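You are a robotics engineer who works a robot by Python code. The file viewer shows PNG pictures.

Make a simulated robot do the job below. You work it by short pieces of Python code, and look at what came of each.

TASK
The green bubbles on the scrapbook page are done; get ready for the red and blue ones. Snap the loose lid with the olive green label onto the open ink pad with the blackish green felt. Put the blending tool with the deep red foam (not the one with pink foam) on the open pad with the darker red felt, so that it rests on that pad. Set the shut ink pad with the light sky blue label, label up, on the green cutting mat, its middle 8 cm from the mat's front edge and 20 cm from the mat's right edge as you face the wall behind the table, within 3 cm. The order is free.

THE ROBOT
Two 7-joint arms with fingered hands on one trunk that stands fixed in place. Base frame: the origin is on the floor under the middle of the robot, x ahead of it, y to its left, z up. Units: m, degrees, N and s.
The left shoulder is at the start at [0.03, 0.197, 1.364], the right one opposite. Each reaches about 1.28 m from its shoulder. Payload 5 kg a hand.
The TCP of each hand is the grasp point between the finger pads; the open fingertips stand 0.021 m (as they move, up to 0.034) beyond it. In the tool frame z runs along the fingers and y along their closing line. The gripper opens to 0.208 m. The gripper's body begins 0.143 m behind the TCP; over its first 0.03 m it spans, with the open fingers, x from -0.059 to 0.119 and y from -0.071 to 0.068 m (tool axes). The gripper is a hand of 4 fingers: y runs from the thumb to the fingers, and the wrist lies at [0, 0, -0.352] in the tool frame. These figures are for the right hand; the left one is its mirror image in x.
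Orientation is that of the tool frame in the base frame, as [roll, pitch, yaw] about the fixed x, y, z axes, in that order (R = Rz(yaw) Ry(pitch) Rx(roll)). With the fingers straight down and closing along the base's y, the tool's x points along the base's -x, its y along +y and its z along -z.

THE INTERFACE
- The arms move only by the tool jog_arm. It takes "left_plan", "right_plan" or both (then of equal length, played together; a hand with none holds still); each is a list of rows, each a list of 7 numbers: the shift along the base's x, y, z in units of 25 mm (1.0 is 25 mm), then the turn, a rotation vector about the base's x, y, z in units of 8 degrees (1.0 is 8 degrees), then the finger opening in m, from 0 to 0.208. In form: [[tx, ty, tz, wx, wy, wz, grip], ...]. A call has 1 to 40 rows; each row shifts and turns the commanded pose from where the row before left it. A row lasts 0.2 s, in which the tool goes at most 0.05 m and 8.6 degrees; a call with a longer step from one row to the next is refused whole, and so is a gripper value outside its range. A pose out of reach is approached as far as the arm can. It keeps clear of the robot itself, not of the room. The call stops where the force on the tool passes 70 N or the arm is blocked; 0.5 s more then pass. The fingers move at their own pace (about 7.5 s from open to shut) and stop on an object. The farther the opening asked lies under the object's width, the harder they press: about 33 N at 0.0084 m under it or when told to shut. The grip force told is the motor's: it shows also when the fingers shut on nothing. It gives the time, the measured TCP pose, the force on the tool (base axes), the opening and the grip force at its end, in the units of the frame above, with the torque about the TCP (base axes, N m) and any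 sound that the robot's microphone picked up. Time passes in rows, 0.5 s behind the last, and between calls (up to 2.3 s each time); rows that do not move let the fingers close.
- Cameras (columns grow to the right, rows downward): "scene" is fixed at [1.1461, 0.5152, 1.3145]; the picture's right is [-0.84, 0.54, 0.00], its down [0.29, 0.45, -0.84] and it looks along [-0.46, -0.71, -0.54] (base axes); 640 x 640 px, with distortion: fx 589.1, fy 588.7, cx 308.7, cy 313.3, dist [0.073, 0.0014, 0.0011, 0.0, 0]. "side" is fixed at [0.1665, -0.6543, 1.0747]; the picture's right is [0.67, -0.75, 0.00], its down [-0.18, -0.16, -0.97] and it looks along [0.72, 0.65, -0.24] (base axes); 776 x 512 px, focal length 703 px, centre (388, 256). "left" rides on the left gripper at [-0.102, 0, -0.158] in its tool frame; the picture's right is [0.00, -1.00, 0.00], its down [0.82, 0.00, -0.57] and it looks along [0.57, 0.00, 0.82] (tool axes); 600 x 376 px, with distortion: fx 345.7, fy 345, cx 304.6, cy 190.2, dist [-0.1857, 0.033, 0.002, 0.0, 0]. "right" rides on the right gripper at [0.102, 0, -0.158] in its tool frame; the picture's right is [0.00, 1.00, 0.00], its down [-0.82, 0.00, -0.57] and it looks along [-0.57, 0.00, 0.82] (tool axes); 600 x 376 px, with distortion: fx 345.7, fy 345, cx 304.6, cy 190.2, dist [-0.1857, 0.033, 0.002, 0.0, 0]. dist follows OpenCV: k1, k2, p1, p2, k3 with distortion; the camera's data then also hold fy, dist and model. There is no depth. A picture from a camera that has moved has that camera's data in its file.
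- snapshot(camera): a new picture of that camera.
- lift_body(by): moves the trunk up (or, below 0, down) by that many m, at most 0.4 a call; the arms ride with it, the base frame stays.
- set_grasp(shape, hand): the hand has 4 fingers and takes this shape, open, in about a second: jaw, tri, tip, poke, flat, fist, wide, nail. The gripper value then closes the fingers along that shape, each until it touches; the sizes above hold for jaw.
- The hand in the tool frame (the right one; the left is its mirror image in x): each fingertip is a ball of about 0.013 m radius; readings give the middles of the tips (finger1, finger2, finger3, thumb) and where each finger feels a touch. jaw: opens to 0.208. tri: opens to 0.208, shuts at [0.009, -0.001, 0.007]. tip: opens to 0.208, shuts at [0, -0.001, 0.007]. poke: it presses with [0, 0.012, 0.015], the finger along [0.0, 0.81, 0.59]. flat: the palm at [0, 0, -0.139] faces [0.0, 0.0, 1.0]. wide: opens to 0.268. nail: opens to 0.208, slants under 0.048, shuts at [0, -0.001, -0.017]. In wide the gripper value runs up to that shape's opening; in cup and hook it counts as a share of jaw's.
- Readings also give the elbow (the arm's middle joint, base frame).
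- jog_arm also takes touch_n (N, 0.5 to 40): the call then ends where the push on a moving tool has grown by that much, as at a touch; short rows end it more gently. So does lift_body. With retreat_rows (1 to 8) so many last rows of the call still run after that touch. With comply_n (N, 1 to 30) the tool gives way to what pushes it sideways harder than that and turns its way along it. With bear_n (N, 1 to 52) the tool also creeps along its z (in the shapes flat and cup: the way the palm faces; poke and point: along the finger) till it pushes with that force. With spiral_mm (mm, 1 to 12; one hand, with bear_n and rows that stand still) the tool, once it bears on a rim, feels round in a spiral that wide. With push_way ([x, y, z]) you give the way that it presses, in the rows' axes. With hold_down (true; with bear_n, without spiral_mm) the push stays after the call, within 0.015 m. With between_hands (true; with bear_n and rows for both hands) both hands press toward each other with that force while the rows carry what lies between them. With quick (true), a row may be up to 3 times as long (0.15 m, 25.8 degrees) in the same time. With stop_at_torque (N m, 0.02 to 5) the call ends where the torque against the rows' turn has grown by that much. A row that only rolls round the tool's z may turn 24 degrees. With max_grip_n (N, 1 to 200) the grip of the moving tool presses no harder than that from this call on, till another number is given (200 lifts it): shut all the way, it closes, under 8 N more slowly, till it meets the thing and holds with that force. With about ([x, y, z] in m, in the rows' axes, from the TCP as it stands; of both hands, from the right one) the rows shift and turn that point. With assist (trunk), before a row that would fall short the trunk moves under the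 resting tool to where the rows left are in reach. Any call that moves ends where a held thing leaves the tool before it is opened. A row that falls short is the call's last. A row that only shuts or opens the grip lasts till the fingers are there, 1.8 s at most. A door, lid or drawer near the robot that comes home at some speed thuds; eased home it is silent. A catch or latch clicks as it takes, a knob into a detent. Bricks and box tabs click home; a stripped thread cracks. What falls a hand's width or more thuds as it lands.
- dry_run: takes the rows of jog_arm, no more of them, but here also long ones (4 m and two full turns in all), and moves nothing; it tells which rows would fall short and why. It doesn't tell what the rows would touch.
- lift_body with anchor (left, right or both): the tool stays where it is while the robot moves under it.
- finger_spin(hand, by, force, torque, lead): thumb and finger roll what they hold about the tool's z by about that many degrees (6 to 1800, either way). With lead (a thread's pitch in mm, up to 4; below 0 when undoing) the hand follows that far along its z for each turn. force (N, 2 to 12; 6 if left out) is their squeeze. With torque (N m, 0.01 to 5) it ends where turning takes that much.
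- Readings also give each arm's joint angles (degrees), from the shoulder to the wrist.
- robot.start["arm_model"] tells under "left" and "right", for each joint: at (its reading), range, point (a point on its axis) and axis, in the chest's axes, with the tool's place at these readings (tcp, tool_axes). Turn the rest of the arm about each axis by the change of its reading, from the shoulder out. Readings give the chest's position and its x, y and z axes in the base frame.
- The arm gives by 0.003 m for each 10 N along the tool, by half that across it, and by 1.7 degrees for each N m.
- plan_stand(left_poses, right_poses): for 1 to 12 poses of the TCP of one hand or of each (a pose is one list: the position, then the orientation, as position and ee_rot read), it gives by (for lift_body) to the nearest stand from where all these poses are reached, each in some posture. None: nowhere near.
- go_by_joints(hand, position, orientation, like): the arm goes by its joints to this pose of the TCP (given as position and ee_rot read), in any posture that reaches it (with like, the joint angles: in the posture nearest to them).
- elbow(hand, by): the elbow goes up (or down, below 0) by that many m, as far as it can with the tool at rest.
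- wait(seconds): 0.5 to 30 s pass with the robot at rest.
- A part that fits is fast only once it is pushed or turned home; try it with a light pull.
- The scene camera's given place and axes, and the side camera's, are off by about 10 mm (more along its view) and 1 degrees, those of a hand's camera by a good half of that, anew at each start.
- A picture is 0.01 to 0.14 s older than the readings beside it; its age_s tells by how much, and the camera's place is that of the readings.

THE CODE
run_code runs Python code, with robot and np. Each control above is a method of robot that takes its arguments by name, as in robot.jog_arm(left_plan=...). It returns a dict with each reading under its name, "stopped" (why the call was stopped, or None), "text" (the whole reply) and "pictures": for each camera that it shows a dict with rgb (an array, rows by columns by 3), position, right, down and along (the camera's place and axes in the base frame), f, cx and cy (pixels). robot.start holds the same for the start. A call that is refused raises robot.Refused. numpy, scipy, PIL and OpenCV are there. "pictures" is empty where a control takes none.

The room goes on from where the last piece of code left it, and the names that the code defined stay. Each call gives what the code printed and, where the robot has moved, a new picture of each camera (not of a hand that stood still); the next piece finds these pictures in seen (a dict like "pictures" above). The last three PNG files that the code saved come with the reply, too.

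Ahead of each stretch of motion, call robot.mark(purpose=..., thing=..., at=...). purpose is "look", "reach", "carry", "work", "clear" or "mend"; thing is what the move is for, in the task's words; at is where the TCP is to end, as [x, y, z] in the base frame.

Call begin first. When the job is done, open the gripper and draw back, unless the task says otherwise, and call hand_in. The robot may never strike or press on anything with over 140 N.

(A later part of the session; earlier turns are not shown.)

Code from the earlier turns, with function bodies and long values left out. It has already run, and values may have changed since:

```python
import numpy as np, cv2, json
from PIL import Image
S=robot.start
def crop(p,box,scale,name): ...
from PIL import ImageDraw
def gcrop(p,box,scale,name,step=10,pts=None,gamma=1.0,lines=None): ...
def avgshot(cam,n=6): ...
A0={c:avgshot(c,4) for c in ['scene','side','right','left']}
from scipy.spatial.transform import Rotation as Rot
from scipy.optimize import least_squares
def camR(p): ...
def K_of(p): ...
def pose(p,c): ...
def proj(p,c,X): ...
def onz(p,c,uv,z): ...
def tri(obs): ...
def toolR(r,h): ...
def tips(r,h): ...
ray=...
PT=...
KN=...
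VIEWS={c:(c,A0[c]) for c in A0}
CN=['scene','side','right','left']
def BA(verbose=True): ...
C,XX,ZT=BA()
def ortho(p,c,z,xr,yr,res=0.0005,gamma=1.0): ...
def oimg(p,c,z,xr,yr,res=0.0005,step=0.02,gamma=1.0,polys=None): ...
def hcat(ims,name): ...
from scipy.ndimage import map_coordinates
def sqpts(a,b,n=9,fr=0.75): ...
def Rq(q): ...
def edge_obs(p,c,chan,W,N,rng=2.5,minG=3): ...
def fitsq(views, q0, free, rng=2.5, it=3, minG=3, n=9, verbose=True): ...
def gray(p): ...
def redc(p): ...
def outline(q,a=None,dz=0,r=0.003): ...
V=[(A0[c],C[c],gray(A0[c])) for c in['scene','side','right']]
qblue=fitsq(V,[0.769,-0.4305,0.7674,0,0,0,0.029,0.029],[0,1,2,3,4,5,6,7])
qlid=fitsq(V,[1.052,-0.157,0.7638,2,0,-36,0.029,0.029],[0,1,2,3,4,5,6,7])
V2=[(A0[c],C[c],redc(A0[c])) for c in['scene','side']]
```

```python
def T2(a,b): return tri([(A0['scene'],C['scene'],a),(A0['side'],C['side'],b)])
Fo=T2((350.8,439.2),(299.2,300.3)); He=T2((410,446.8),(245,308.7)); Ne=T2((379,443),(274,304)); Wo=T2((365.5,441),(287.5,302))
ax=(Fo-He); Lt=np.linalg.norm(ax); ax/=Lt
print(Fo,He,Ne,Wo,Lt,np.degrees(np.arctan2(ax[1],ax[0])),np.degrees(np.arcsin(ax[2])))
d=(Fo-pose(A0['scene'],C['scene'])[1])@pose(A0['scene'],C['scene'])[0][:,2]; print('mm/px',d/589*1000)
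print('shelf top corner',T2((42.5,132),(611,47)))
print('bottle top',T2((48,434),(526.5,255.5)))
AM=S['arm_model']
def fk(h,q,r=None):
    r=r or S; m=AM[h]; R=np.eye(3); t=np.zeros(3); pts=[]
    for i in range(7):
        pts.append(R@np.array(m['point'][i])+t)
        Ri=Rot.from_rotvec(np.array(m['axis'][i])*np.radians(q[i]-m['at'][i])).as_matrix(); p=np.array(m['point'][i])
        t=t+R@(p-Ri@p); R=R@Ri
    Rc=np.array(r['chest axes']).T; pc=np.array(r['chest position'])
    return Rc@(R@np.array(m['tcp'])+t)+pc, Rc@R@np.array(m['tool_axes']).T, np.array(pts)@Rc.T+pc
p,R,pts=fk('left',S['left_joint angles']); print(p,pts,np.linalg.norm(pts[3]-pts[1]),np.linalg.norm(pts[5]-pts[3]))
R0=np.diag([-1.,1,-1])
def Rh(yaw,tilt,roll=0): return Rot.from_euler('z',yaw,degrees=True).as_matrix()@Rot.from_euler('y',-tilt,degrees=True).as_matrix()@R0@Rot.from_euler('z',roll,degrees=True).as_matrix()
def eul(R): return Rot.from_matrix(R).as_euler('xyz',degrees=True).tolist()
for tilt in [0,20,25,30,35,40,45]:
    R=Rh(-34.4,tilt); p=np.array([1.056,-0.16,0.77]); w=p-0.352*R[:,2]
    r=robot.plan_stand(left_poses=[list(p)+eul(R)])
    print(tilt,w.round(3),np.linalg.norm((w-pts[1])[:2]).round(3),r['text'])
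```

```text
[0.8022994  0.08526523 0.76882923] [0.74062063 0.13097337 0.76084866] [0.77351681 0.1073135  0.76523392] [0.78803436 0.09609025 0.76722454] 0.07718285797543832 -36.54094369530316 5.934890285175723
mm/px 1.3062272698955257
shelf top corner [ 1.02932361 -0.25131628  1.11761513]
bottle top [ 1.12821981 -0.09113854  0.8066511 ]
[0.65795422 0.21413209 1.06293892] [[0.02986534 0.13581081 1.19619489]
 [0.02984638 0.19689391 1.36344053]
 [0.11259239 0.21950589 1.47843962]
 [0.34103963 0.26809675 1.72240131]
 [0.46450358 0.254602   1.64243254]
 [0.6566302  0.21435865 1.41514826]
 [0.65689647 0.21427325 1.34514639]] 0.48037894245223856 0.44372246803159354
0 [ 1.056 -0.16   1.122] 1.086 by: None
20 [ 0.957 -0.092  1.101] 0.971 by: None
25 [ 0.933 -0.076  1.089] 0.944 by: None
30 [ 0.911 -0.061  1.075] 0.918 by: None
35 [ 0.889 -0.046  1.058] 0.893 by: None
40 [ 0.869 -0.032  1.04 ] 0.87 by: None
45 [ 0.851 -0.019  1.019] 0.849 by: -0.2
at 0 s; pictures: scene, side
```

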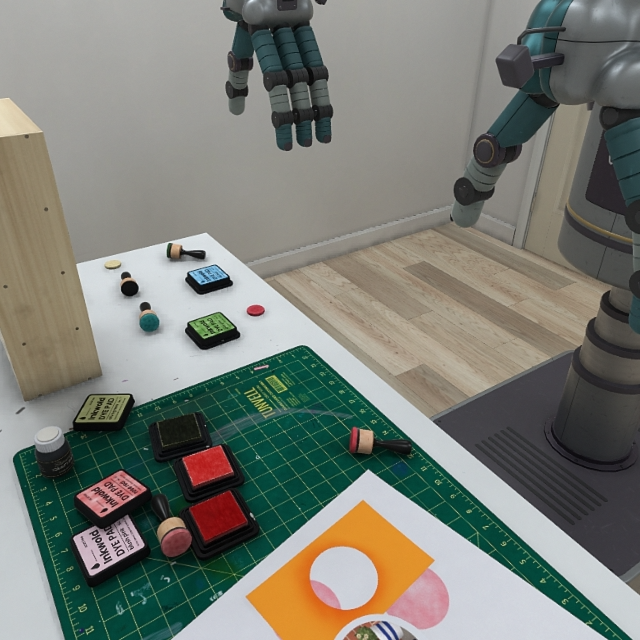

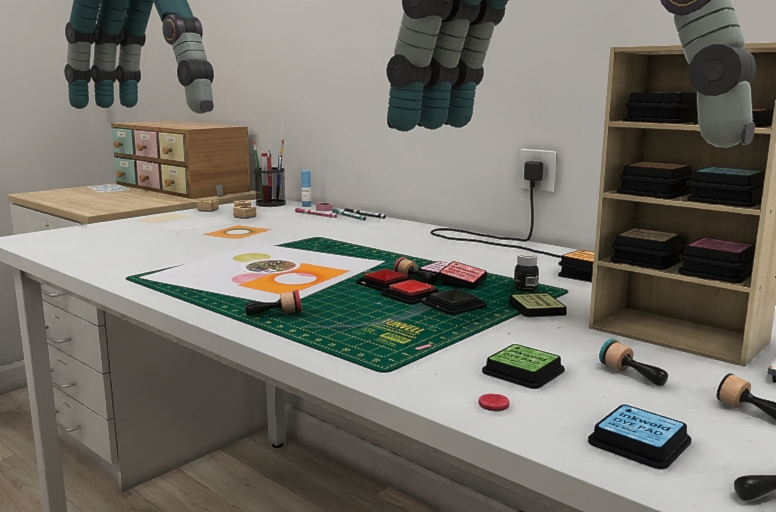

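```python
def rows_to(p0,R0_,p1,R1,g,n):
    dp=(np.array(p1)-p0)/n/0.025; w=Rot.from_matrix(R1@R0_.T).as_rotvec(degrees=True)/n/8
    return [list(map(float,np.r_[dp,w,g])) for i in range(n)]
for h in ['left','right']:
  for nm,p,yaw in [('lid',[1.063,-0.165,0.77],-34.4),('pad',[0.99,-0.06,0.777],-12)]:
    for tilt in [30,35,40,42,45,48,52]:
        R=Rh(yaw,tilt)
        r=robot.plan_stand(**{h+'_poses':[list(p)+eul(R)]})
        print(h,nm,tilt,r['text'])
for tilt in [35,40,45]:
    R=Rh(-34.4,tilt); p=np.array([1.06,-0.163,0.77+0.2])
    r=robot.dry_run(left_plan=rows_to(np.array(S['left_position']),toolR(S,'left'),p,R,0.1,20))
    print(tilt,r['text'])
```

```text
left lid 30 by: None
left lid 35 by: None
left lid 40 by: None
left lid 42 by: None
left lid 45 by: -0.2
left lid 48 by: -0.2
left lid 52 by: -0.2
left pad 30 by: -0.2
left pad 35 by: -0.2
left pad 40 by: -0.2
left pad 42 by: -0.2
left pad 45 by: -0.2
left pad 48 by: -0.2
left pad 52 by: -0.2
right lid 30 by: None
right lid 35 by: None
right lid 40 by: -0.2
right lid 42 by: -0.2
right lid 45 by: -0.2
right lid 48 by: -0.2
right lid 52 by: -0.2
right pad 30 by: -0.2
right pad 35 by: -0.2
right pad 40 by: -0.2
right pad 42 by: -0.2
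right pad 45 by: -0.2
right pad 48 by: -0.2
right pad 52 by: -0.2
35 every row is in reach
left fingertips at the last pose, as now bent (base frame): [[1.155, -0.087, 0.987], [1.13, -0.069, 0.966], [1.105, -0.052, 0.945], [0.996, -0.265, 0.967]]
40 every row is in reach
left fingertips at the last pose, as now bent (base frame): [[1.154, -0.086, 0.99], [1.131, -0.07, 0.966], [1.108, -0.054, 0.943], [0.996, -0.265, 0.968]]
45 every row is in reach
left fingertips at the last pose, as now bent (base frame): [[1.153, -0.085, 0.993], [1.131, -0.07, 0.967], [1.11, -0.055, 0.941], [0.996, -0.265, 0.968]]
at 0 s; pictures: scene, side
```

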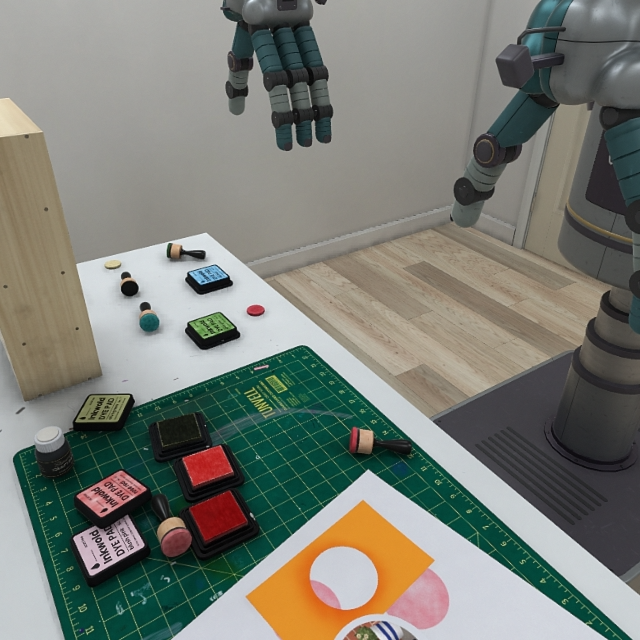

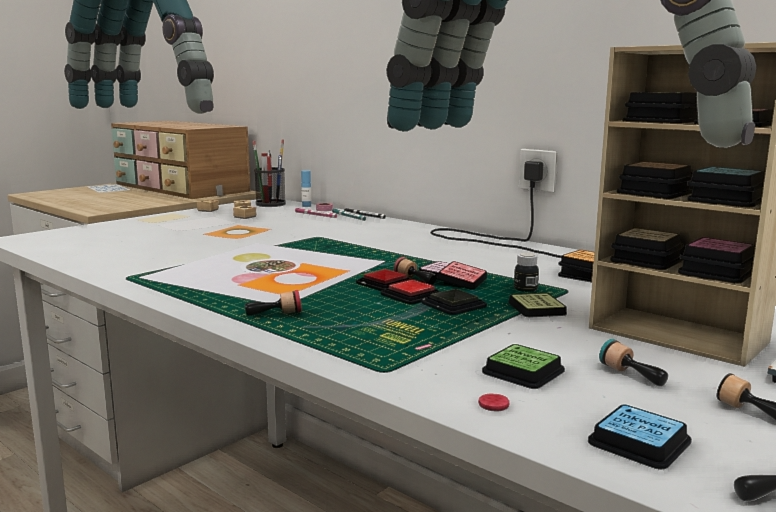

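```python
robot.mark(purpose="reach",thing="loose lid with the olive green label",at=[1.06,-0.162,0.77])
r=robot.set_grasp(shape='tip',hand='left')
print(r['left_fingertips'])
r=robot.lift_body(by=-0.19,anchor='right')
print(r['text'])
```

```text
[[-0.036, 0.1643, -0.0194], [0.0003, 0.117, 0.0084], [0.0368, 0.1635, -0.0192], [0.0, -0.1203, 0.0053]]
time: 4.2
left_position: [0.6616, 0.215, 0.8699]
left_ee_rot: [180.0, -0.1, 180.0]
left_contact_force: [0.2, 0.1, -1.5]
left_wrist_torque: [0.03, -0.01, 0.01]
left_gripper_width: 0.208
left_finger_force: 0.2
left_shape: tip
left_fingertips: [[-0.036, 0.1624, -0.0191], [0.0003, 0.117, 0.0084], [0.0368, 0.1635, -0.0192], [-0.0001, -0.1193, 0.0067]]
left_joint angles: [-12.5, 36.2, -16.2, 104.9, -16.3, 40.8, 101.7]
left_elbow: [0.3406, 0.2694, 1.5307]
right_position: [0.6453, -0.3911, 1.0588]
right_ee_rot: [-180.0, -0.1, -179.9]
right_contact_force: [0.0, 0.8, 0.3]
right_wrist_torque: [-0.05, -0.01, 0.0]
right_gripper_width: 0.2079
right_finger_force: 0.1
right_shape: jaw
right_fingertips: [[0.0365, 0.1162, 0.009], [0.0005, 0.1161, 0.009], [-0.0368, 0.1165, 0.0089], [0.0004, -0.119, 0.0061]]
right_joint angles: [26.3, 20.4, 21.9, 95.2, -30.0, 66.6, -83.4]
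right_elbow: [0.2203, -0.4191, 1.5529]
trunk travel left (down, up): [-0.026, 0.464]
chest position: [0.0042, -0.0001, 1.1715]
chest axes: [[1.0, 0.0, -0.0039], [0.0, 1.0, 0.0007], [0.0039, -0.0007, 1.0]]
at 4 s; pictures: scene, left, side
```

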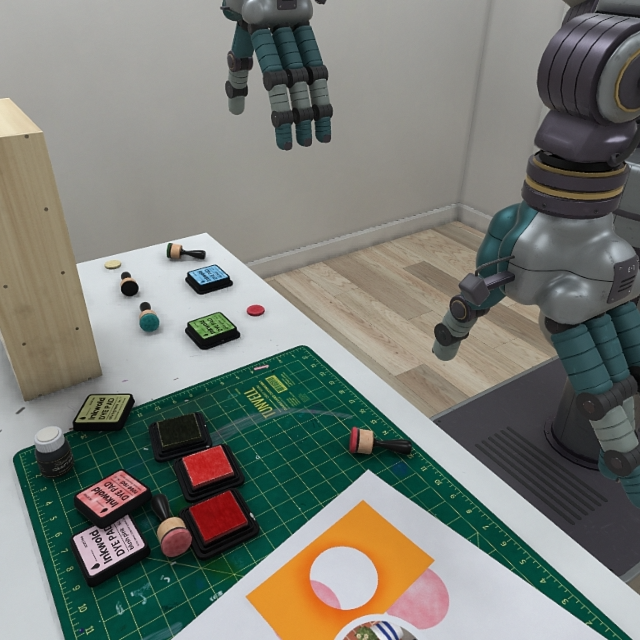

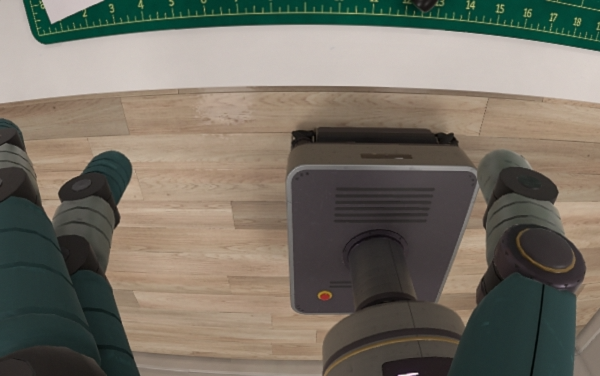

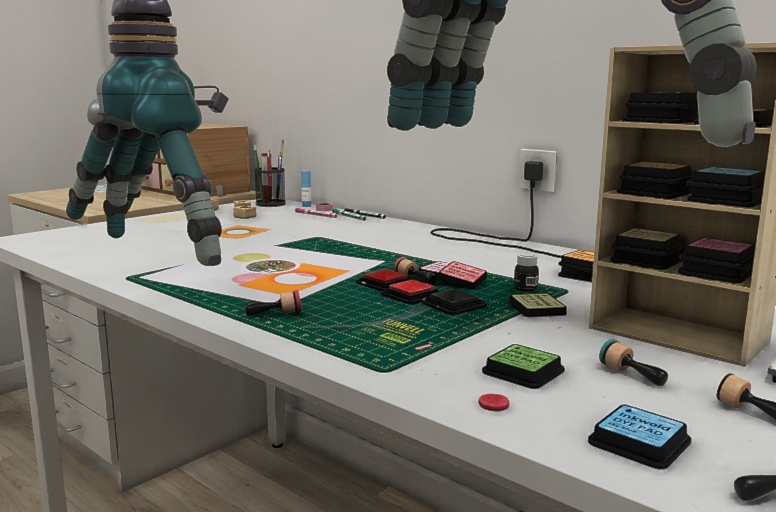

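```python
LAST=r
def cur(h): return np.array(LAST[h+'_position']),toolR(LAST,h)
def ease(n,a=0.25):
    t=(np.arange(n)+.5)/n; v=np.minimum(1,np.minimum(t,1-t)/a); v=np.sin(v*np.pi/2); return np.cumsum(v)/v.sum()
def mkrows(h,poses,start=None):
    p,R=start or cur(h); rows=[]
    for p1,R1,g in poses:
        rows.append(list(map(float,np.r_[(p1-p)/0.025,Rot.from_matrix(R1@R.T).as_rotvec(degrees=True)/8,g]))); p,R=p1,R1
    return rows
def stepmax(rows): a=np.array(rows); return (np.linalg.norm(a[:,:3],axis=1).max()*.025).round(4),(np.linalg.norm(a[:,3:6],axis=1).max()*8).round(2)
def line(h,p1,R1,g,n,start=None,e=True):
    p,R=start or cur(h); w=Rot.from_matrix(R1@R.T).as_rotvec()
    return [(p+(np.array(p1)-p)*s,Rot.from_rotvec(w*s).as_matrix()@R,g) for s in (ease(n) if e else np.arange(1,n+1)/n)]
def show(r,h):
    print('t',r['time'],'stopped',r['stopped']); 
    print('\n'.join(l for l in r['text'].split('\n') if not l.startswith(('left_' if h=='right' else 'right_','chest','trunk','time'))))
def jog(h,rows,quiet=False,**k):
    global LAST
    LAST=robot.jog_arm(**{h+'_plan':rows},**k)
    if not quiet: show(LAST,h)
    return LAST
Rl=Rq(qlid); e1,e2,e3=Rl.T
Rg=Rl@Rh(0,35,180)
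print(eul(Rg),Rg.round(3))
pinch=qlid[:3]+0.012*e1
ppre=pinch-0.018*Rg[:,2]+np.array([0,0,0.06])-0.025*e1
p0,Rs=cur('left')
n=36; poses=[]
for s in ease(n,0.2):
    R=Rot.from_rotvec(s*Rot.from_matrix(Rg@Rh(-34.4,35,180).T).as_rotvec()).as_matrix()@Rh(-34.4*s,35*s,180*s)
    p=p0+(ppre-p0)*s+np.array([0,0.03,0.045])*np.sin(np.pi*s)
    poses.append((p,R,0.084))
rows=mkrows('left',poses); print(stepmax(rows),ppre)
KP=np.array([[-0.036,0.1635,-0.019],[0.037,0.1635,-0.019],[0,0.06,0.02],[0,-0.06,0.02],[-0.11,0,-0.158],[0,0,-0.352]])
for p,R,g in poses[::3]+poses[-1:]: print((KP@R.T+p).round(3).tolist())
print(robot.dry_run(left_plan=rows)['text'])
print(robot.dry_run(left_plan=rows+mkrows('left',[(pinch-0.018*Rg[:,2],Rg,0.084)],start=poses[-1][:2]))['text'])
```

```text
[-176.79854610041832, -33.5280780138766, -36.25036990794553] [[ 0.672 -0.566  0.478]
 [-0.493 -0.823 -0.281]
 [ 0.552 -0.047 -0.832]]
(np.float64(0.0194), np.float64(7.06)) [ 1.03272598 -0.14444498  0.83849482]
[[0.701, 0.377, 0.889], [0.628, 0.378, 0.889], [0.664, 0.274, 0.85], [0.662, 0.154, 0.85], [0.773, 0.213, 1.029], [0.662, 0.214, 1.222]]
[[0.748, 0.354, 0.897], [0.677, 0.368, 0.895], [0.694, 0.26, 0.856], [0.67, 0.142, 0.855], [0.784, 0.179, 1.037], [0.67, 0.2, 1.228]]
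[[0.827, 0.299, 0.914], [0.764, 0.336, 0.908], [0.747, 0.228, 0.868], [0.686, 0.125, 0.862], [0.795, 0.121, 1.051], [0.684, 0.177, 1.236]]
[[0.897, 0.223, 0.933], [0.852, 0.28, 0.926], [0.8, 0.186, 0.88], [0.707, 0.112, 0.867], [0.795, 0.064, 1.06], [0.699, 0.152, 1.241]]
[[0.946, 0.136, 0.951], [0.925, 0.205, 0.944], [0.847, 0.138, 0.89], [0.735, 0.101, 0.868], [0.787, 0.019, 1.062], [0.716, 0.128, 1.243]]
[[0.974, 0.044, 0.962], [0.978, 0.117, 0.96], [0.886, 0.084, 0.896], [0.77, 0.09, 0.865], [0.776, -0.014, 1.056], [0.733, 0.104, 1.24]]
[[0.98, -0.044, 0.964], [1.009, 0.023, 0.969], [0.917, 0.028, 0.898], [0.814, 0.076, 0.86], [0.766, -0.035, 1.041], [0.751, 0.08, 1.232]]
[[0.969, -0.121, 0.956], [1.019, -0.069, 0.969], [0.941, -0.028, 0.892], [0.864, 0.056, 0.853], [0.765, -0.045, 1.019], [0.771, 0.054, 1.219]]
[[0.949, -0.182, 0.935], [1.011, -0.152, 0.957], [0.96, -0.08, 0.88], [0.919, 0.027, 0.845], [0.775, -0.047, 0.991], [0.793, 0.028, 1.201]]
[[0.926, -0.225, 0.904], [0.992, -0.219, 0.934], [0.976, -0.128, 0.862], [0.977, -0.011, 0.837], [0.801, -0.045, 0.961], [0.817, 0.002, 1.178]]
[[0.911, -0.249, 0.864], [0.971, -0.266, 0.901], [0.992, -0.169, 0.84], [1.032, -0.056, 0.83], [0.84, -0.044, 0.932], [0.842, -0.024, 1.154]]
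[[0.907, -0.255, 0.833], [0.958, -0.288, 0.873], [1.005, -0.195, 0.823], [1.069, -0.093, 0.826], [0.875, -0.045, 0.913], [0.86, -0.042, 1.135]]
[[0.907, -0.256, 0.827], [0.956, -0.292, 0.867], [1.008, -0.199, 0.819], [1.076, -0.101, 0.825], [0.883, -0.046, 0.909], [0.865, -0.046, 1.131]]
every row is in reach
left fingertips at the last pose, as now bent (base frame): [[0.907, -0.255, 0.827], [0.97, -0.243, 0.827], [0.956, -0.293, 0.867], [1.103, -0.049, 0.839]]
every row is in reach
left fingertips at the last pose, as now bent (base frame): [[0.927, -0.27, 0.766], [0.991, -0.258, 0.766], [0.976, -0.307, 0.807], [1.123, -0.063, 0.779]]
at 4 s; pictures: scene, side
```

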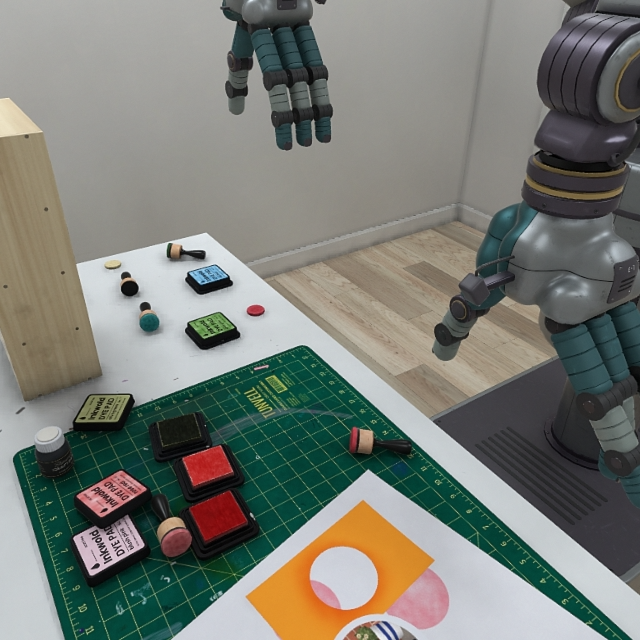

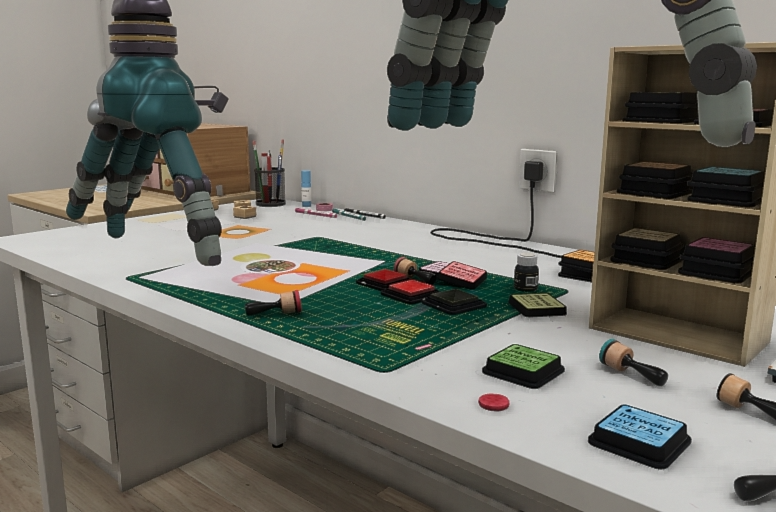

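```python
poses=[]
for s in ease(n,0.2):
    R=Rot.from_rotvec(s*Rot.from_matrix(Rg@Rh(-34.4,35,180).T).as_rotvec()).as_matrix()@Rh(-34.4*s,35*s,180*s)
    p=p0+(ppre-p0)*s+np.array([-0.03,0.03,0.04])*np.sin(np.pi*s)
    poses.append((p,R,0.084))
rows=mkrows('left',poses)
robot.mark(purpose="reach",thing="loose lid with the olive green label",at=(pinch-0.018*Rg[:,2]).round(3).tolist())
r=jog('left',rows)
print(ppre,eul(Rg),tips(r,'left').round(4))
```

```text
t 12.4 stopped None
left_position: [1.0313, -0.1435, 0.839]
left_ee_rot: [-176.7, -33.5, -36.4]
left_contact_force: [0.1, -0.2, -0.1]
left_wrist_torque: [0.02, -0.03, 0.02]
left_gripper_width: 0.0836
left_finger_force: 0.1
left_shape: tip
left_fingertips: [[-0.037, 0.1643, -0.0192], [-0.0001, 0.0541, 0.008], [0.0366, 0.1613, -0.0171], [0.0004, -0.0574, 0.0048]]
left_joint angles: [-1.3, 76.1, 31.7, 52.7, -62.0, 37.3, -82.6]
left_elbow: [0.5049, 0.191, 1.2609]
left joints allow a turn about the tool's z of: [90.0, -310.0]
[ 1.03272598 -0.14444498  0.83849482] [-176.79854610041832, -33.5280780138766, -36.25036990794553] [[ 0.9042 -0.2549  0.8267]
 [ 1.0044 -0.1902  0.8297]
 [ 0.9563 -0.2895  0.8657]
 [ 1.0664 -0.0978  0.838 ]]
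at 12 s; pictures: scene, left, side
```

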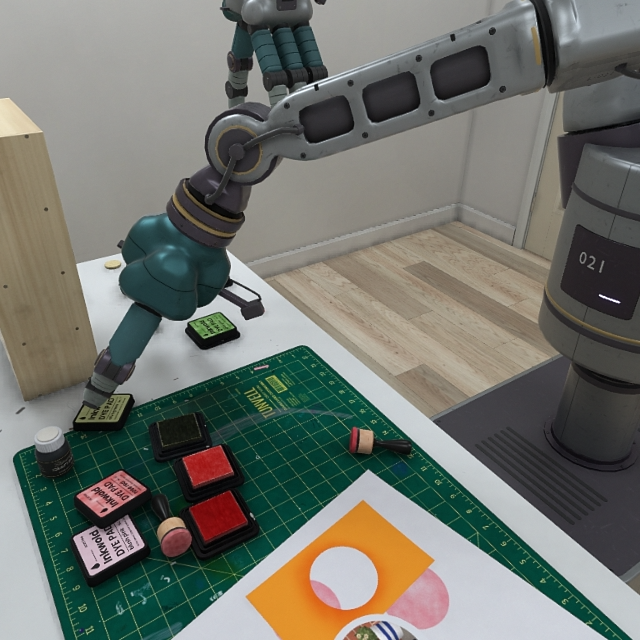

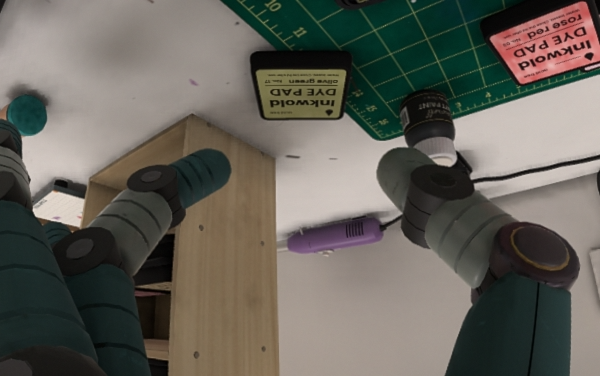

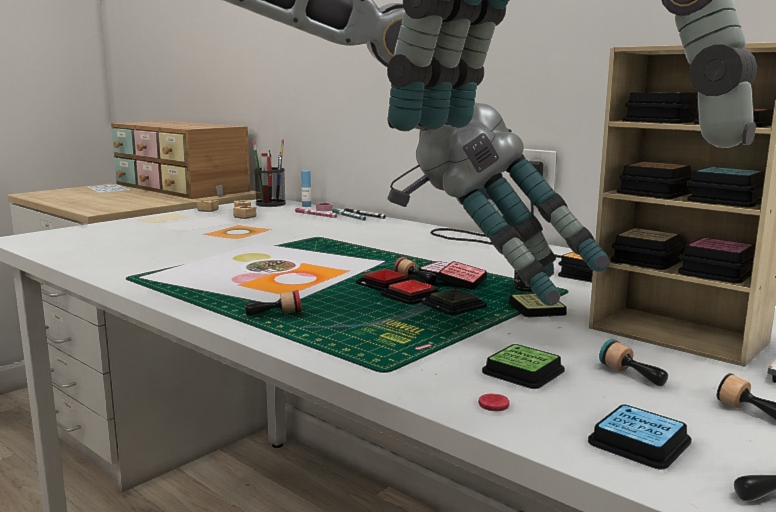

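```python
A1={c:avgshot(c,4) for c in ['scene','side','left']}; R1_=LAST
L=A1['left']
gcrop(L,(130,0,470,200),4.4,'a.png',pts=list(proj(L,C['left'],np.array([XX[k] for k in['olivedrop','t_purple','t_shelf','t_brown']])))+list(proj(L,C['left'],tips(LAST,'left')[[1,3]])),lines=[proj(L,C['left'],outline(qlid))],gamma=0.7)
gcrop(A1['scene'],(50,330,170,450),8,'b.png',pts=proj(A1['scene'],C['scene'],tips(LAST,'left')))
gcrop(A1['side'],(490,220,630,330),8,'c.png',pts=proj(A1['side'],C['side'],tips(LAST,'left')))
```

```text
at 12 s; pictures: a.png, b.png, c.png
```

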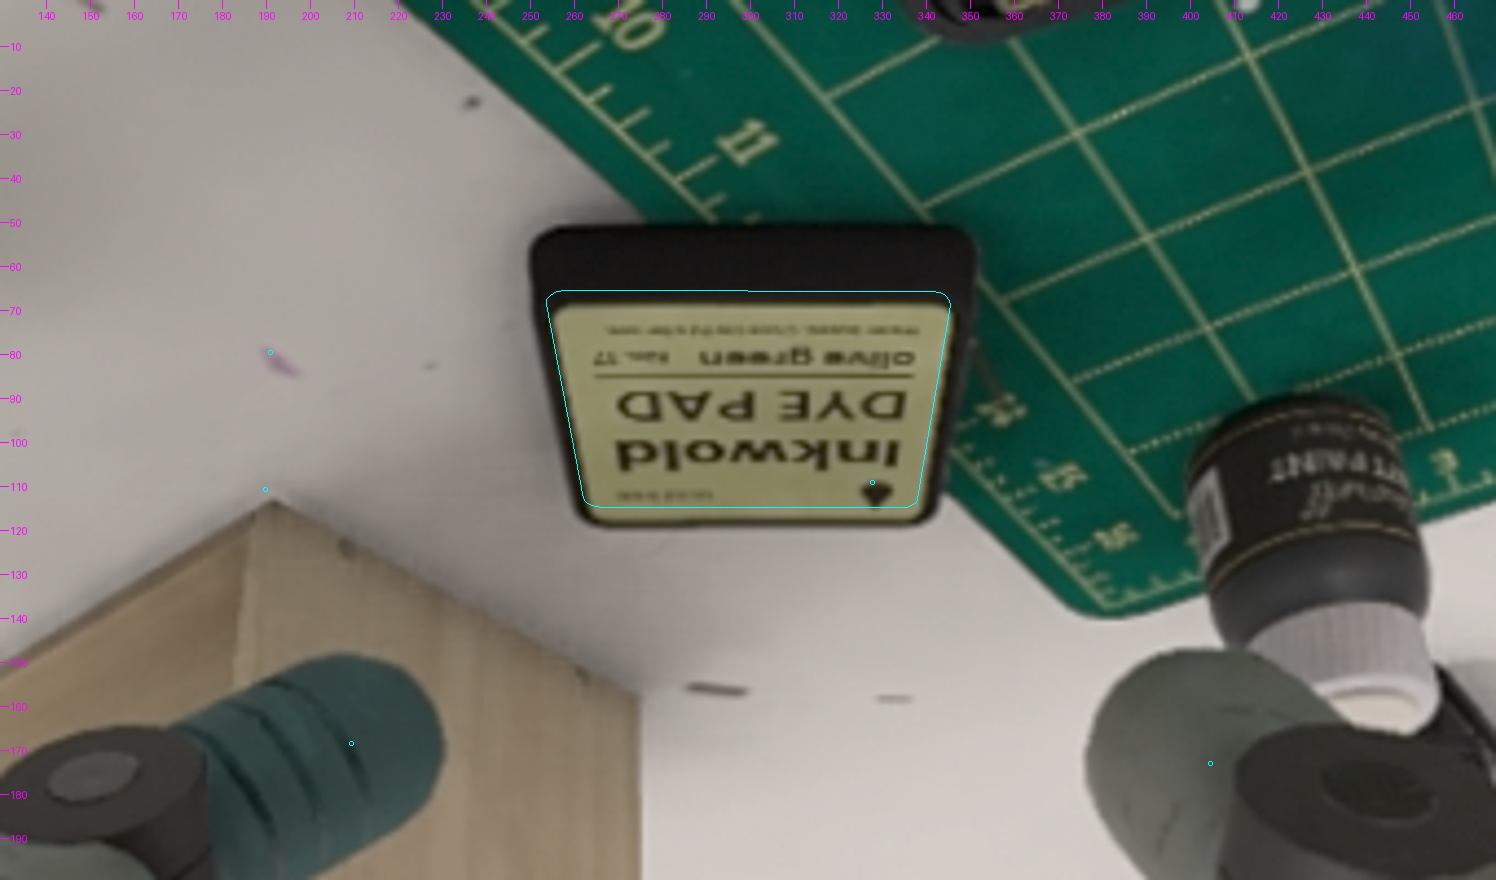

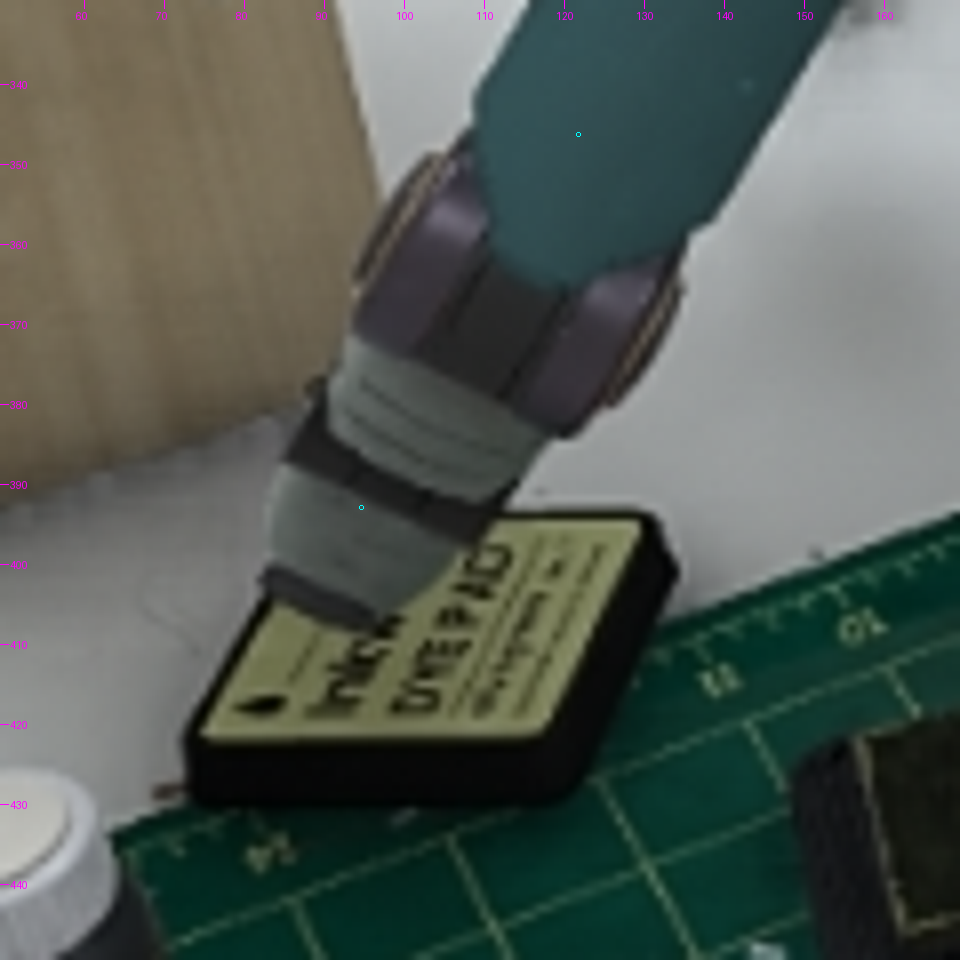

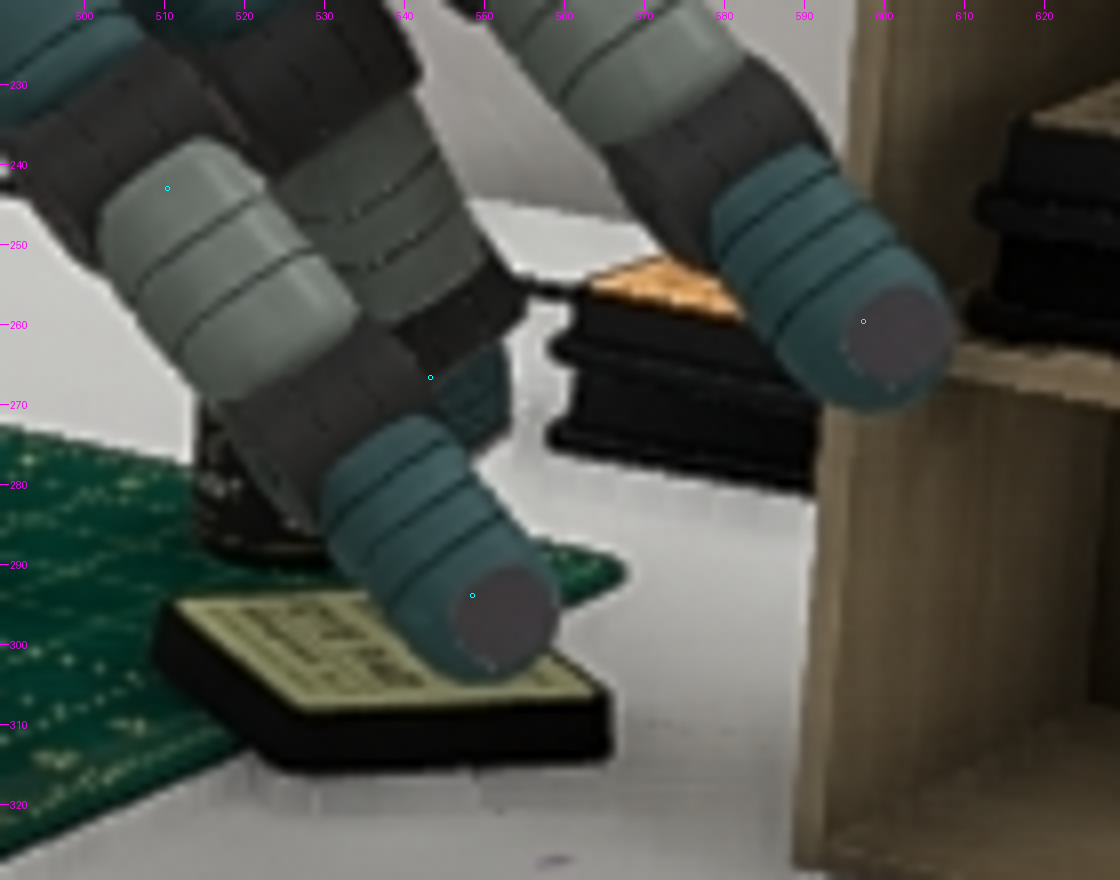

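```python
def yel(p):
    a=p['rgb'].astype(float); return a[...,0]
def gridpts(p,c,G,z,irange,jrange,half=0.007,res=0.00025,thr=0.55):
    # template-match grid crossings in rectified patches
    out={}
    n=int(half/res); s=np.arange(-n,n+1)*res
    tpl=np.maximum(np.exp(-(s/0.0007)**2)[:,None],np.exp(-(s/0.0007)**2)[None,:]).astype(np.float32)
    m=int((half+0.004)/res); ss=np.arange(-m,m+1)*res; ch=gray(p).astype(np.float32); H,W=ch.shape
    R,t=pose(p,c)
    for i in irange:
        for j in jrange:
            X=np.array([G[0]+i*0.0254,G[1]+j*0.0254,z])
            Y=(X-t)@R
            if Y[2]<0.05 or np.hypot(Y[0],Y[1])/Y[2]>1.1: continue
            u=proj(p,c,X)[0]
            if not(12<u[0]<W-12 and 12<u[1]<H-12): continue
            Xg,Yg=np.meshgrid(X[0]+ss,X[1]+ss,indexing='ij')
            uv=proj(p,c,np.c_[Xg.ravel(),Yg.ravel(),np.full(Xg.size,z)]).reshape(*Xg.shape,2).astype(np.float32)
            pa=cv2.remap(ch,uv[...,0],uv[...,1],cv2.INTER_CUBIC)
            cc=cv2.matchTemplate(pa,tpl,cv2.TM_CCOEFF_NORMED); a,b=np.unravel_index(cc.argmax(),cc.shape)
            if cc.max()<thr or a in(0,cc.shape[0]-1) or b in(0,cc.shape[1]-1): continue
            da=.5*(cc[a-1,b]-cc[a+1,b])/(cc[a-1,b]-2*cc[a,b]+cc[a+1,b]); db=.5*(cc[a,b-1]-cc[a,b+1])/(cc[a,b-1]-2*cc[a,b]+cc[a,b+1])
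            d=np.array([(a+da-(m-n))*res,(b+db-(m-n))*res,0])
            out[(i,j)]=(proj(p,c,X+d)[0],d,cc.max())
    return out
G=[0.7585,-0.1172]
gs=gridpts(A0['scene'],C['scene'],G,0.7523,range(1,15),range(1,20),thr=0.75)
print(len(gs)); D=np.array([[k[0],k[1],*v[1][:2]*1000] for k,v in gs.items()]); print(np.linalg.lstsq(np.c_[np.ones(len(D)),D[:,:2]],D[:,2:],rcond=None)[0], D[:,2:].std(0))
gl=gridpts(L,C['left'],G,0.7523,range(1,15),range(1,20),thr=0.7)
print({k:(v[1]*1000).round(1).tolist() for k,v in gl.items()})
VIEWS['L1']=('left',L)
PT['olivedrop']['L1']=(328.5,111.7); PT['t_purple']['L1']=(193,82); PT['t_shelf']['L1']=(191.7,112.7)
p_,R_=cur('left')
KN2=[(c,A0[c],X,uv,1.2) for c,X,uv in KN]
KN2+=[('side',A1['side'],p_+R_@np.array([-0.0367,0.1635,-0.019]),(549.2,295),1.0),('side',A1['side'],p_+R_@np.array([0.0367,0.1635,-0.019]),(598.7,261.3),1.0),
('left',L,p_+R_@np.array([0,0.0548,0.008]),(207.5,170.3),1.2),('left',L,p_+R_@np.array([0,-0.0568,0.006]),(402,172.5),1.2)]
GR=[('scene',A0['scene'],gs),('left',L,gl)]
def BA2():
    names=list(PT)
    x0=np.r_[np.concatenate([C[c] for c in CN]),0.75,G,0.7523,0,np.concatenate([XX[k] for k in names])]
    def res(x):
        C={c:x[6*i:6*i+6] for i,c in enumerate(CN)}; r=[]
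        for c in CN:
            s=np.array([.005,.005,.009,.009,.009,.009])*(1 if c in('scene','side') else .55)
            r+=list(C[c]/s)
        for i,k in enumerate(names):
            X=x[29+3*i:32+3*i]
            for v,uv in PT[k].items():
                c,p=VIEWS[v]; r+=list((proj(p,C[c],X)[0]-uv)/0.4)
            if k.startswith('t_'): r.append((X[2]-x[24])/0.0003)
            if k=='ruler': r.append((X[2]-x[27])/0.0003)
        for c,p,X,uv,sg in KN2: r+=list((proj(p,C[c],X)[0]-uv)/sg)
        for c,p,g in GR:
            ij=np.array(list(g))*0.0254; W=np.c_[x[25]+ij[:,0]-x[28]*ij[:,1],x[26]+ij[:,1]+x[28]*ij[:,0],np.full(len(ij),x[27])]
            r+=list(((proj(p,C[c],W)-np.array([v[0] for v in g.values()]))/0.3).ravel())
        return np.array(r)
    s=least_squares(res,x0,x_scale=0.01,loss='soft_l1'); x=s.x
    Cn={c:x[6*i:6*i+6] for i,c in enumerate(CN)}
    print('cost',s.cost,len(s.fun),'table',x[24:29].round(4))
    for c in CN: print(c,(Cn[c][:3]*1000).round(1),np.degrees(Cn[c][3:]).round(2))
    print([(proj(p,Cn[c],X)[0]-uv).round(1).tolist() for c,p,X,uv,sg in KN2])
    return Cn,{k:x[29+3*i:32+3*i] for i,k in enumerate(names)},x[24:29]
C,XX,TB=BA2()
V=[(A0[c],C[c],gray(A0[c])) for c in['scene','side','right']]
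qblue=fitsq(V,qblue,[0,1,2,3,4,5,6,7])
qlid=fitsq(V+[(L,C['left'],gray(L))],qlid,[0,1,2,3,4,5,6,7])
_=fitsq([(L,C['left'],gray(L))],qlid,[0,1,2,3,4,5])
```

```text
63
[[-0.39195113  0.43136911]
 [-0.00844925  0.09192841]
 [-0.07484592 -0.03312394]] [0.27017301 0.40855553]
{(11, 1): [1.3, 0.0, 0.0], (12, 1): [1.5, 0.2, 0.0], (12, 2): [1.3, 0.4, 0.0], (12, 3): [1.2, 0.6, 0.0], (13, 1): [1.6, 0.4, 0.0], (13, 2): [1.5, 0.6, 0.0], (13, 3): [1.4, 0.8, 0.0], (14, 2): [1.6, 0.9, 0.0], (14, 3): [1.5, 1.0, 0.0]}
cost 16.7048284452995 293 table [ 0.75    0.7586 -0.1166  0.7527  0.0037]
scene [  2.   4. -16.] [ 0.28 -0.06 -0.03]
side [ 1.4 -0.7  4.1] [ 0.14 -0.15 -0.42]
right [-1.1 -0.2  3.3] [ 0.38 -0.01 -0.09]
left [ 1.8 -0.7 -2.2] [-0.   -0.13  0.02]
[[0.1, -0.0], [0.4, 0.1], [-0.4, 0.3], [0.1, -0.3], [-0.4, 1.5], [-0.2, 0.2], [-0.1, 0.7], [0.8, -0.1], [-0.4, -0.4], [0.2, -0.2], [-0.2, 0.1], [-0.0, 0.1], [0.7, 0.4], [-0.3, -0.4], [-0.4, -1.5], [0.1, -0.2], [-0.5, 0.4]]
n [36, 36, 36] rms 0.14 [0.7705, -0.4296, 0.7677, 0.2254, -0.1179, 0.3154, 0.0289, 0.0291]
n [36, 36, 36, 36] rms 0.19 [1.0529, -0.1559, 0.7642, 2.717, 1.5484, -34.3109, 0.0291, 0.0292]
n [36] rms 0.11 [1.0534, -0.1562, 0.764, 2.5426, 1.5479, -34.3449, 0.0291, 0.0292]
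at 12 s; pictures: none, as the robot has not moved
```

```python
def ontool(p,c,uv,xt,h='left'):
    t,v=ray(p,c,uv); pp,RR=cur(h); t=RR.T@(t-pp); v=RR.T@v; return t+v*(xt-t[0])/v[0]
for nm,uv,xt in [('th dist',(442.5,178.5),-0.017),('edge',(410,176),-0.017),('th mid',(540,246),-0.022),('edge',(498,243),-0.02),('f dist',(151,175.5),-0.015),('f mid',(81,248),-0.017)]:
    print(nm,ontool(L,C['left'],uv,xt).round(4))
BT=tri([(A0['scene'],C['scene'],(48,434)),(A0['side'],C['side'],(526.5,255.5)),(A0['right'],C['right'],(453.5,313))]); print('bottle',BT)
Rg=Rot.from_euler('xyz',[1.0,1.5,-34.3],degrees=True).as_matrix()@Rh(0,35,180)
Rl=Rq(qlid); e1,e2,e3=Rl.T
pinch=qlid[:3]+0.0165*e1
pg=pinch-0.007*Rg[:,2]
th=pg+Rg@np.array([0,-0.047,0.006]); pg[2]+=0.7527+0.015+0.0003-th[2]
for w in [0.084,0.072,0.063]:
    print(w,[(pg+Rg@np.array(v)).round(4).tolist() for v in [[0,-w/2-.015,.006],[0,w/2+.013,.008],[-.0367,.1635,-.019],[.0367,.1635,-.019]]])
    J=ontool(L,C['left'],(442.5,178.5),-0.017); J[1]+=(0.084-w)/2*0.9
    a=np.linspace(0,2*np.pi,60); ring=np.c_[np.full(60,0.017),J[1]+0.017*np.cos(a),J[2]+0.017*np.sin(a)]@Rg.T+pg
    rad=np.where(ring[:,2]<0.7527+0.04,0.0175,np.where(ring[:,2]<0.809,0.0135,0))
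    print('clear',(np.linalg.norm(ring[:,:2]-BT[:2],axis=1)-rad).min())
print(pg,eul(Rg))
print(robot.dry_run(left_plan=mkrows('left',line('left',pg,Rg,0.072,8)))['text'])
```

```text
th dist [-0.017  -0.0667 -0.0259]
edge [-0.017  -0.0511 -0.024 ]
th mid [-0.022  -0.0871 -0.0781]
edge [-0.02   -0.0721 -0.0737]
f dist [-0.015   0.0746 -0.0212]
f mid [-0.017   0.0832 -0.0749]
bottle [ 1.12889864 -0.08985532  0.8079242 ]
0.084 [[1.0982, -0.1179, 0.7682], [1.036, -0.2109, 0.7646], [0.9372, -0.2749, 0.7649], [0.9874, -0.31, 0.8054]]
clear 0.004606286988862155
0.072 [[1.0948, -0.1228, 0.7681], [1.0394, -0.206, 0.7647], [0.9372, -0.2749, 0.7649], [0.9874, -0.31, 0.8054]]
clear 0.009299735228781381
0.063 [[1.0923, -0.1265, 0.768], [1.0419, -0.2023, 0.7647], [0.9372, -0.2749, 0.7649], [0.9874, -0.31, 0.8054]]
clear 0.012960153118171973
[ 1.06330648 -0.16312732  0.77218258] [-178.80126248025982, -33.49399991833683, -34.98776962743139]
every row is in reach
left fingertips at the last pose, as now bent (base frame): [[0.937, -0.277, 0.765], [1.037, -0.211, 0.765], [0.991, -0.31, 0.804], [1.098, -0.119, 0.769]]
at 12 s; pictures: scene, side
```

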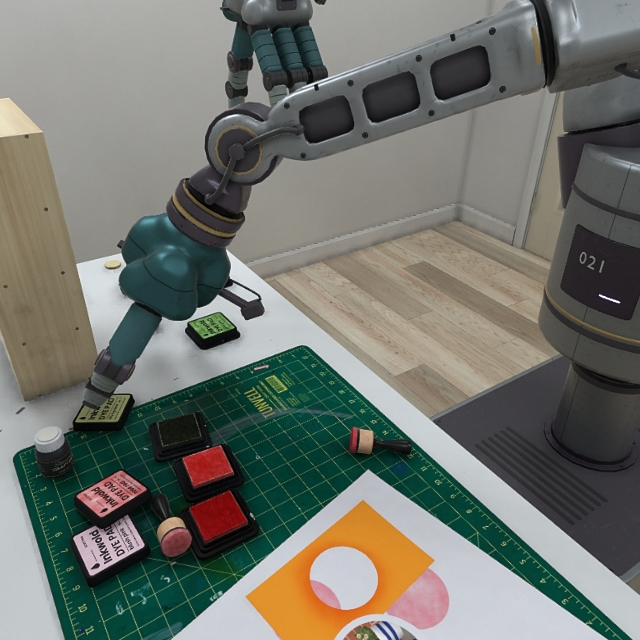

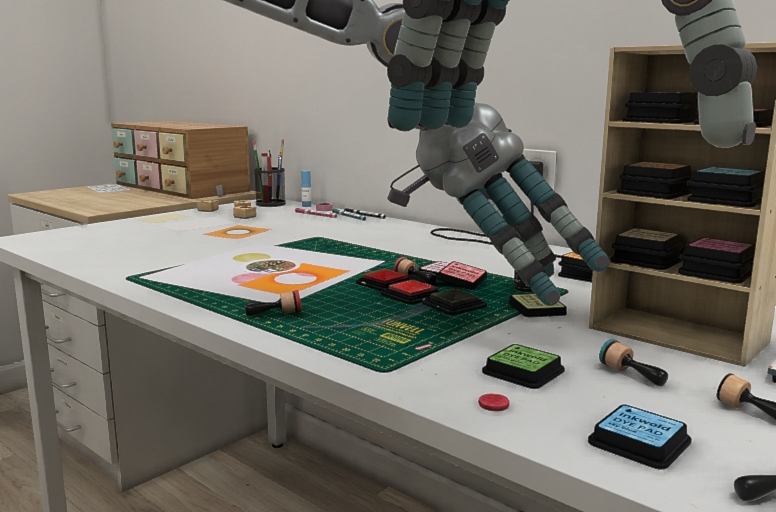

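```python
Rg=Rot.from_euler('xyz',[1.3,1.5,-34.3],degrees=True).as_matrix()@Rh(0,35,180)
pg=pinch-0.007*Rg[:,2]
th=pg+Rg@np.array([0,-0.047,0.006]); pg[2]+=0.7527+0.015+0.0003-th[2]
r=jog('left',mkrows('left',line('left',pg,Rg,0.074,12)),touch_n=3)
print(pg,eul(Rg),tips(r,'left').round(4))
```

```text
t 16.4 stopped stopped in row 12 (left hand): the force on the tool changed by as much as was asked; the commanded pose now lies on the row's line, as far along as the tool got
left_position: [1.0627, -0.1642, 0.7763]
left_ee_rot: [-178.3, -33.2, -35.4]
left_contact_force: [0.6, 0.7, 0.8]
left_wrist_torque: [0.02, -0.04, 0.0]
left_gripper_width: 0.0744
left_finger_force: 0.1
left_shape: tip
left_fingertips: [[-0.037, 0.1643, -0.0192], [0.0003, 0.0489, 0.0076], [0.0368, 0.1638, -0.02], [-0.0002, -0.0519, 0.0053]]
left_touch: [-, -, -, [-0.0092, -0.0581, 0.0227]]
left_joint angles: [-4.2, 88.6, 35.5, 32.9, -57.8, 41.0, -94.3]
left_elbow: [0.5071, 0.1328, 1.1721]
left joints allow a turn about the tool's z of: [80.0, -280.0]
stopped in row 12 (left hand): the force on the tool changed by as much as was asked; the commanded pose now lies on the row's line, as far along as the tool got
[ 1.06328955 -0.1631521   0.77193611] [-178.44169187988084, -33.48986028200357, -35.19404126263293] [[ 0.9356 -0.2761  0.768 ]
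 [ 1.0388 -0.2069  0.7689]
 [ 0.9859 -0.3112  0.8091]
 [ 1.0944 -0.1229  0.773 ]]
at 16 s; pictures: scene, left, side
```

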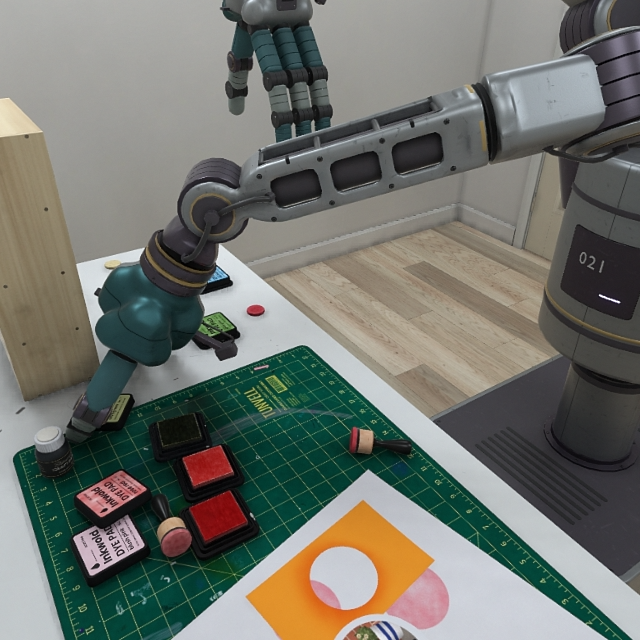

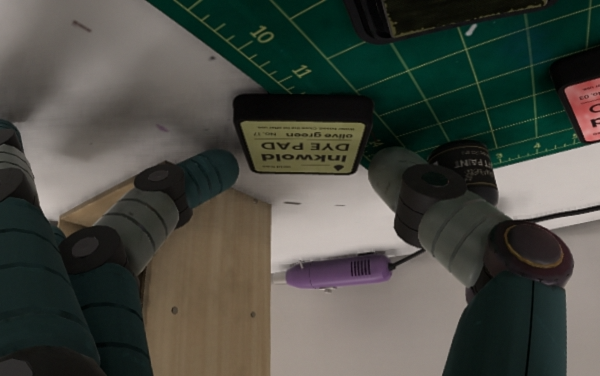

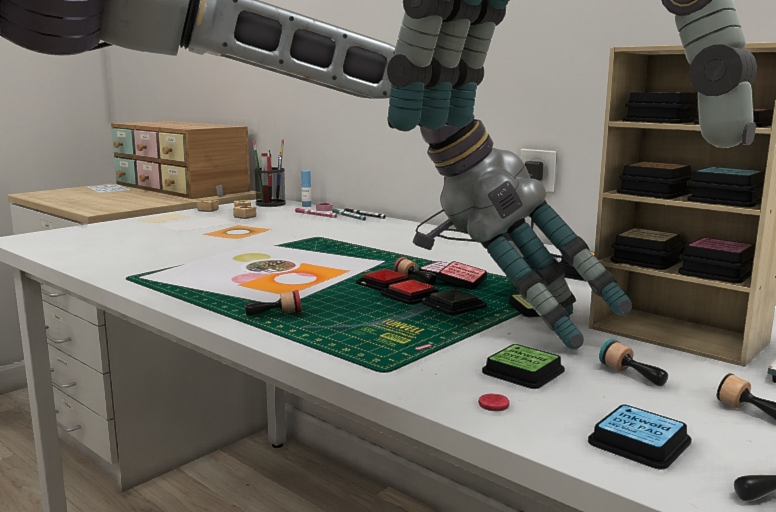

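```python
p_,R_=cur('left')
nail=p_+R_@np.array([-0.0092,-0.0581,0.0227]); print(nail)
dR=Rot.from_rotvec(np.radians(1.1)*e1).as_matrix()
p1=nail+dR@(p_-nail)+np.array([0,0,-0.0004])-0.0012*e1; R1=dR@R_
rows=mkrows('left',line('left',p1,R1,0.074,2,e=False))+[[0]*6+[0.045]]*4
r=jog('left',rows,max_grip_n=7)
print(tips(r,'left').round(4))
```

```text
[ 1.0998145  -0.11850395  0.75371848]
t 19.0 stopped None
left_position: [1.0585, -0.1654, 0.7762]
left_ee_rot: [-178.9, -32.9, -35.3]
left_contact_force: [-2.4, -2.3, 6.0]
left_mean force: [-1.82, -1.04, 5.22]
left_wrist_torque: [-0.65, 0.72, -0.07]
left_gripper_width: 0.0599
left_finger_force: 4.9
left_shape: tip
left_fingertips: [[-0.0368, 0.1504, -0.0066], [-0.0002, 0.0418, 0.0085], [0.0377, 0.1374, -0.0019], [-0.0005, -0.0445, 0.0062]]
left_touch: [[-0.0433, 0.1502, 0.0016], [-0.0038, 0.0326, 0.0128], -, [-0.0039, -0.0334, 0.0112]]
left_joint angles: [-3.9, 88.3, 35.7, 33.6, -57.5, 41.3, -94.3]
left_elbow: [0.5053, 0.1362, 1.176]
left joints allow a turn about the tool's z of: [80.0, -280.0]
[[ 0.9447 -0.2692  0.7593]
 [ 1.0384 -0.2022  0.7683]
 [ 1.0053 -0.2961  0.7961]
 [ 1.0863 -0.1304  0.7714]]
at 19 s; pictures: scene, left, side
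```

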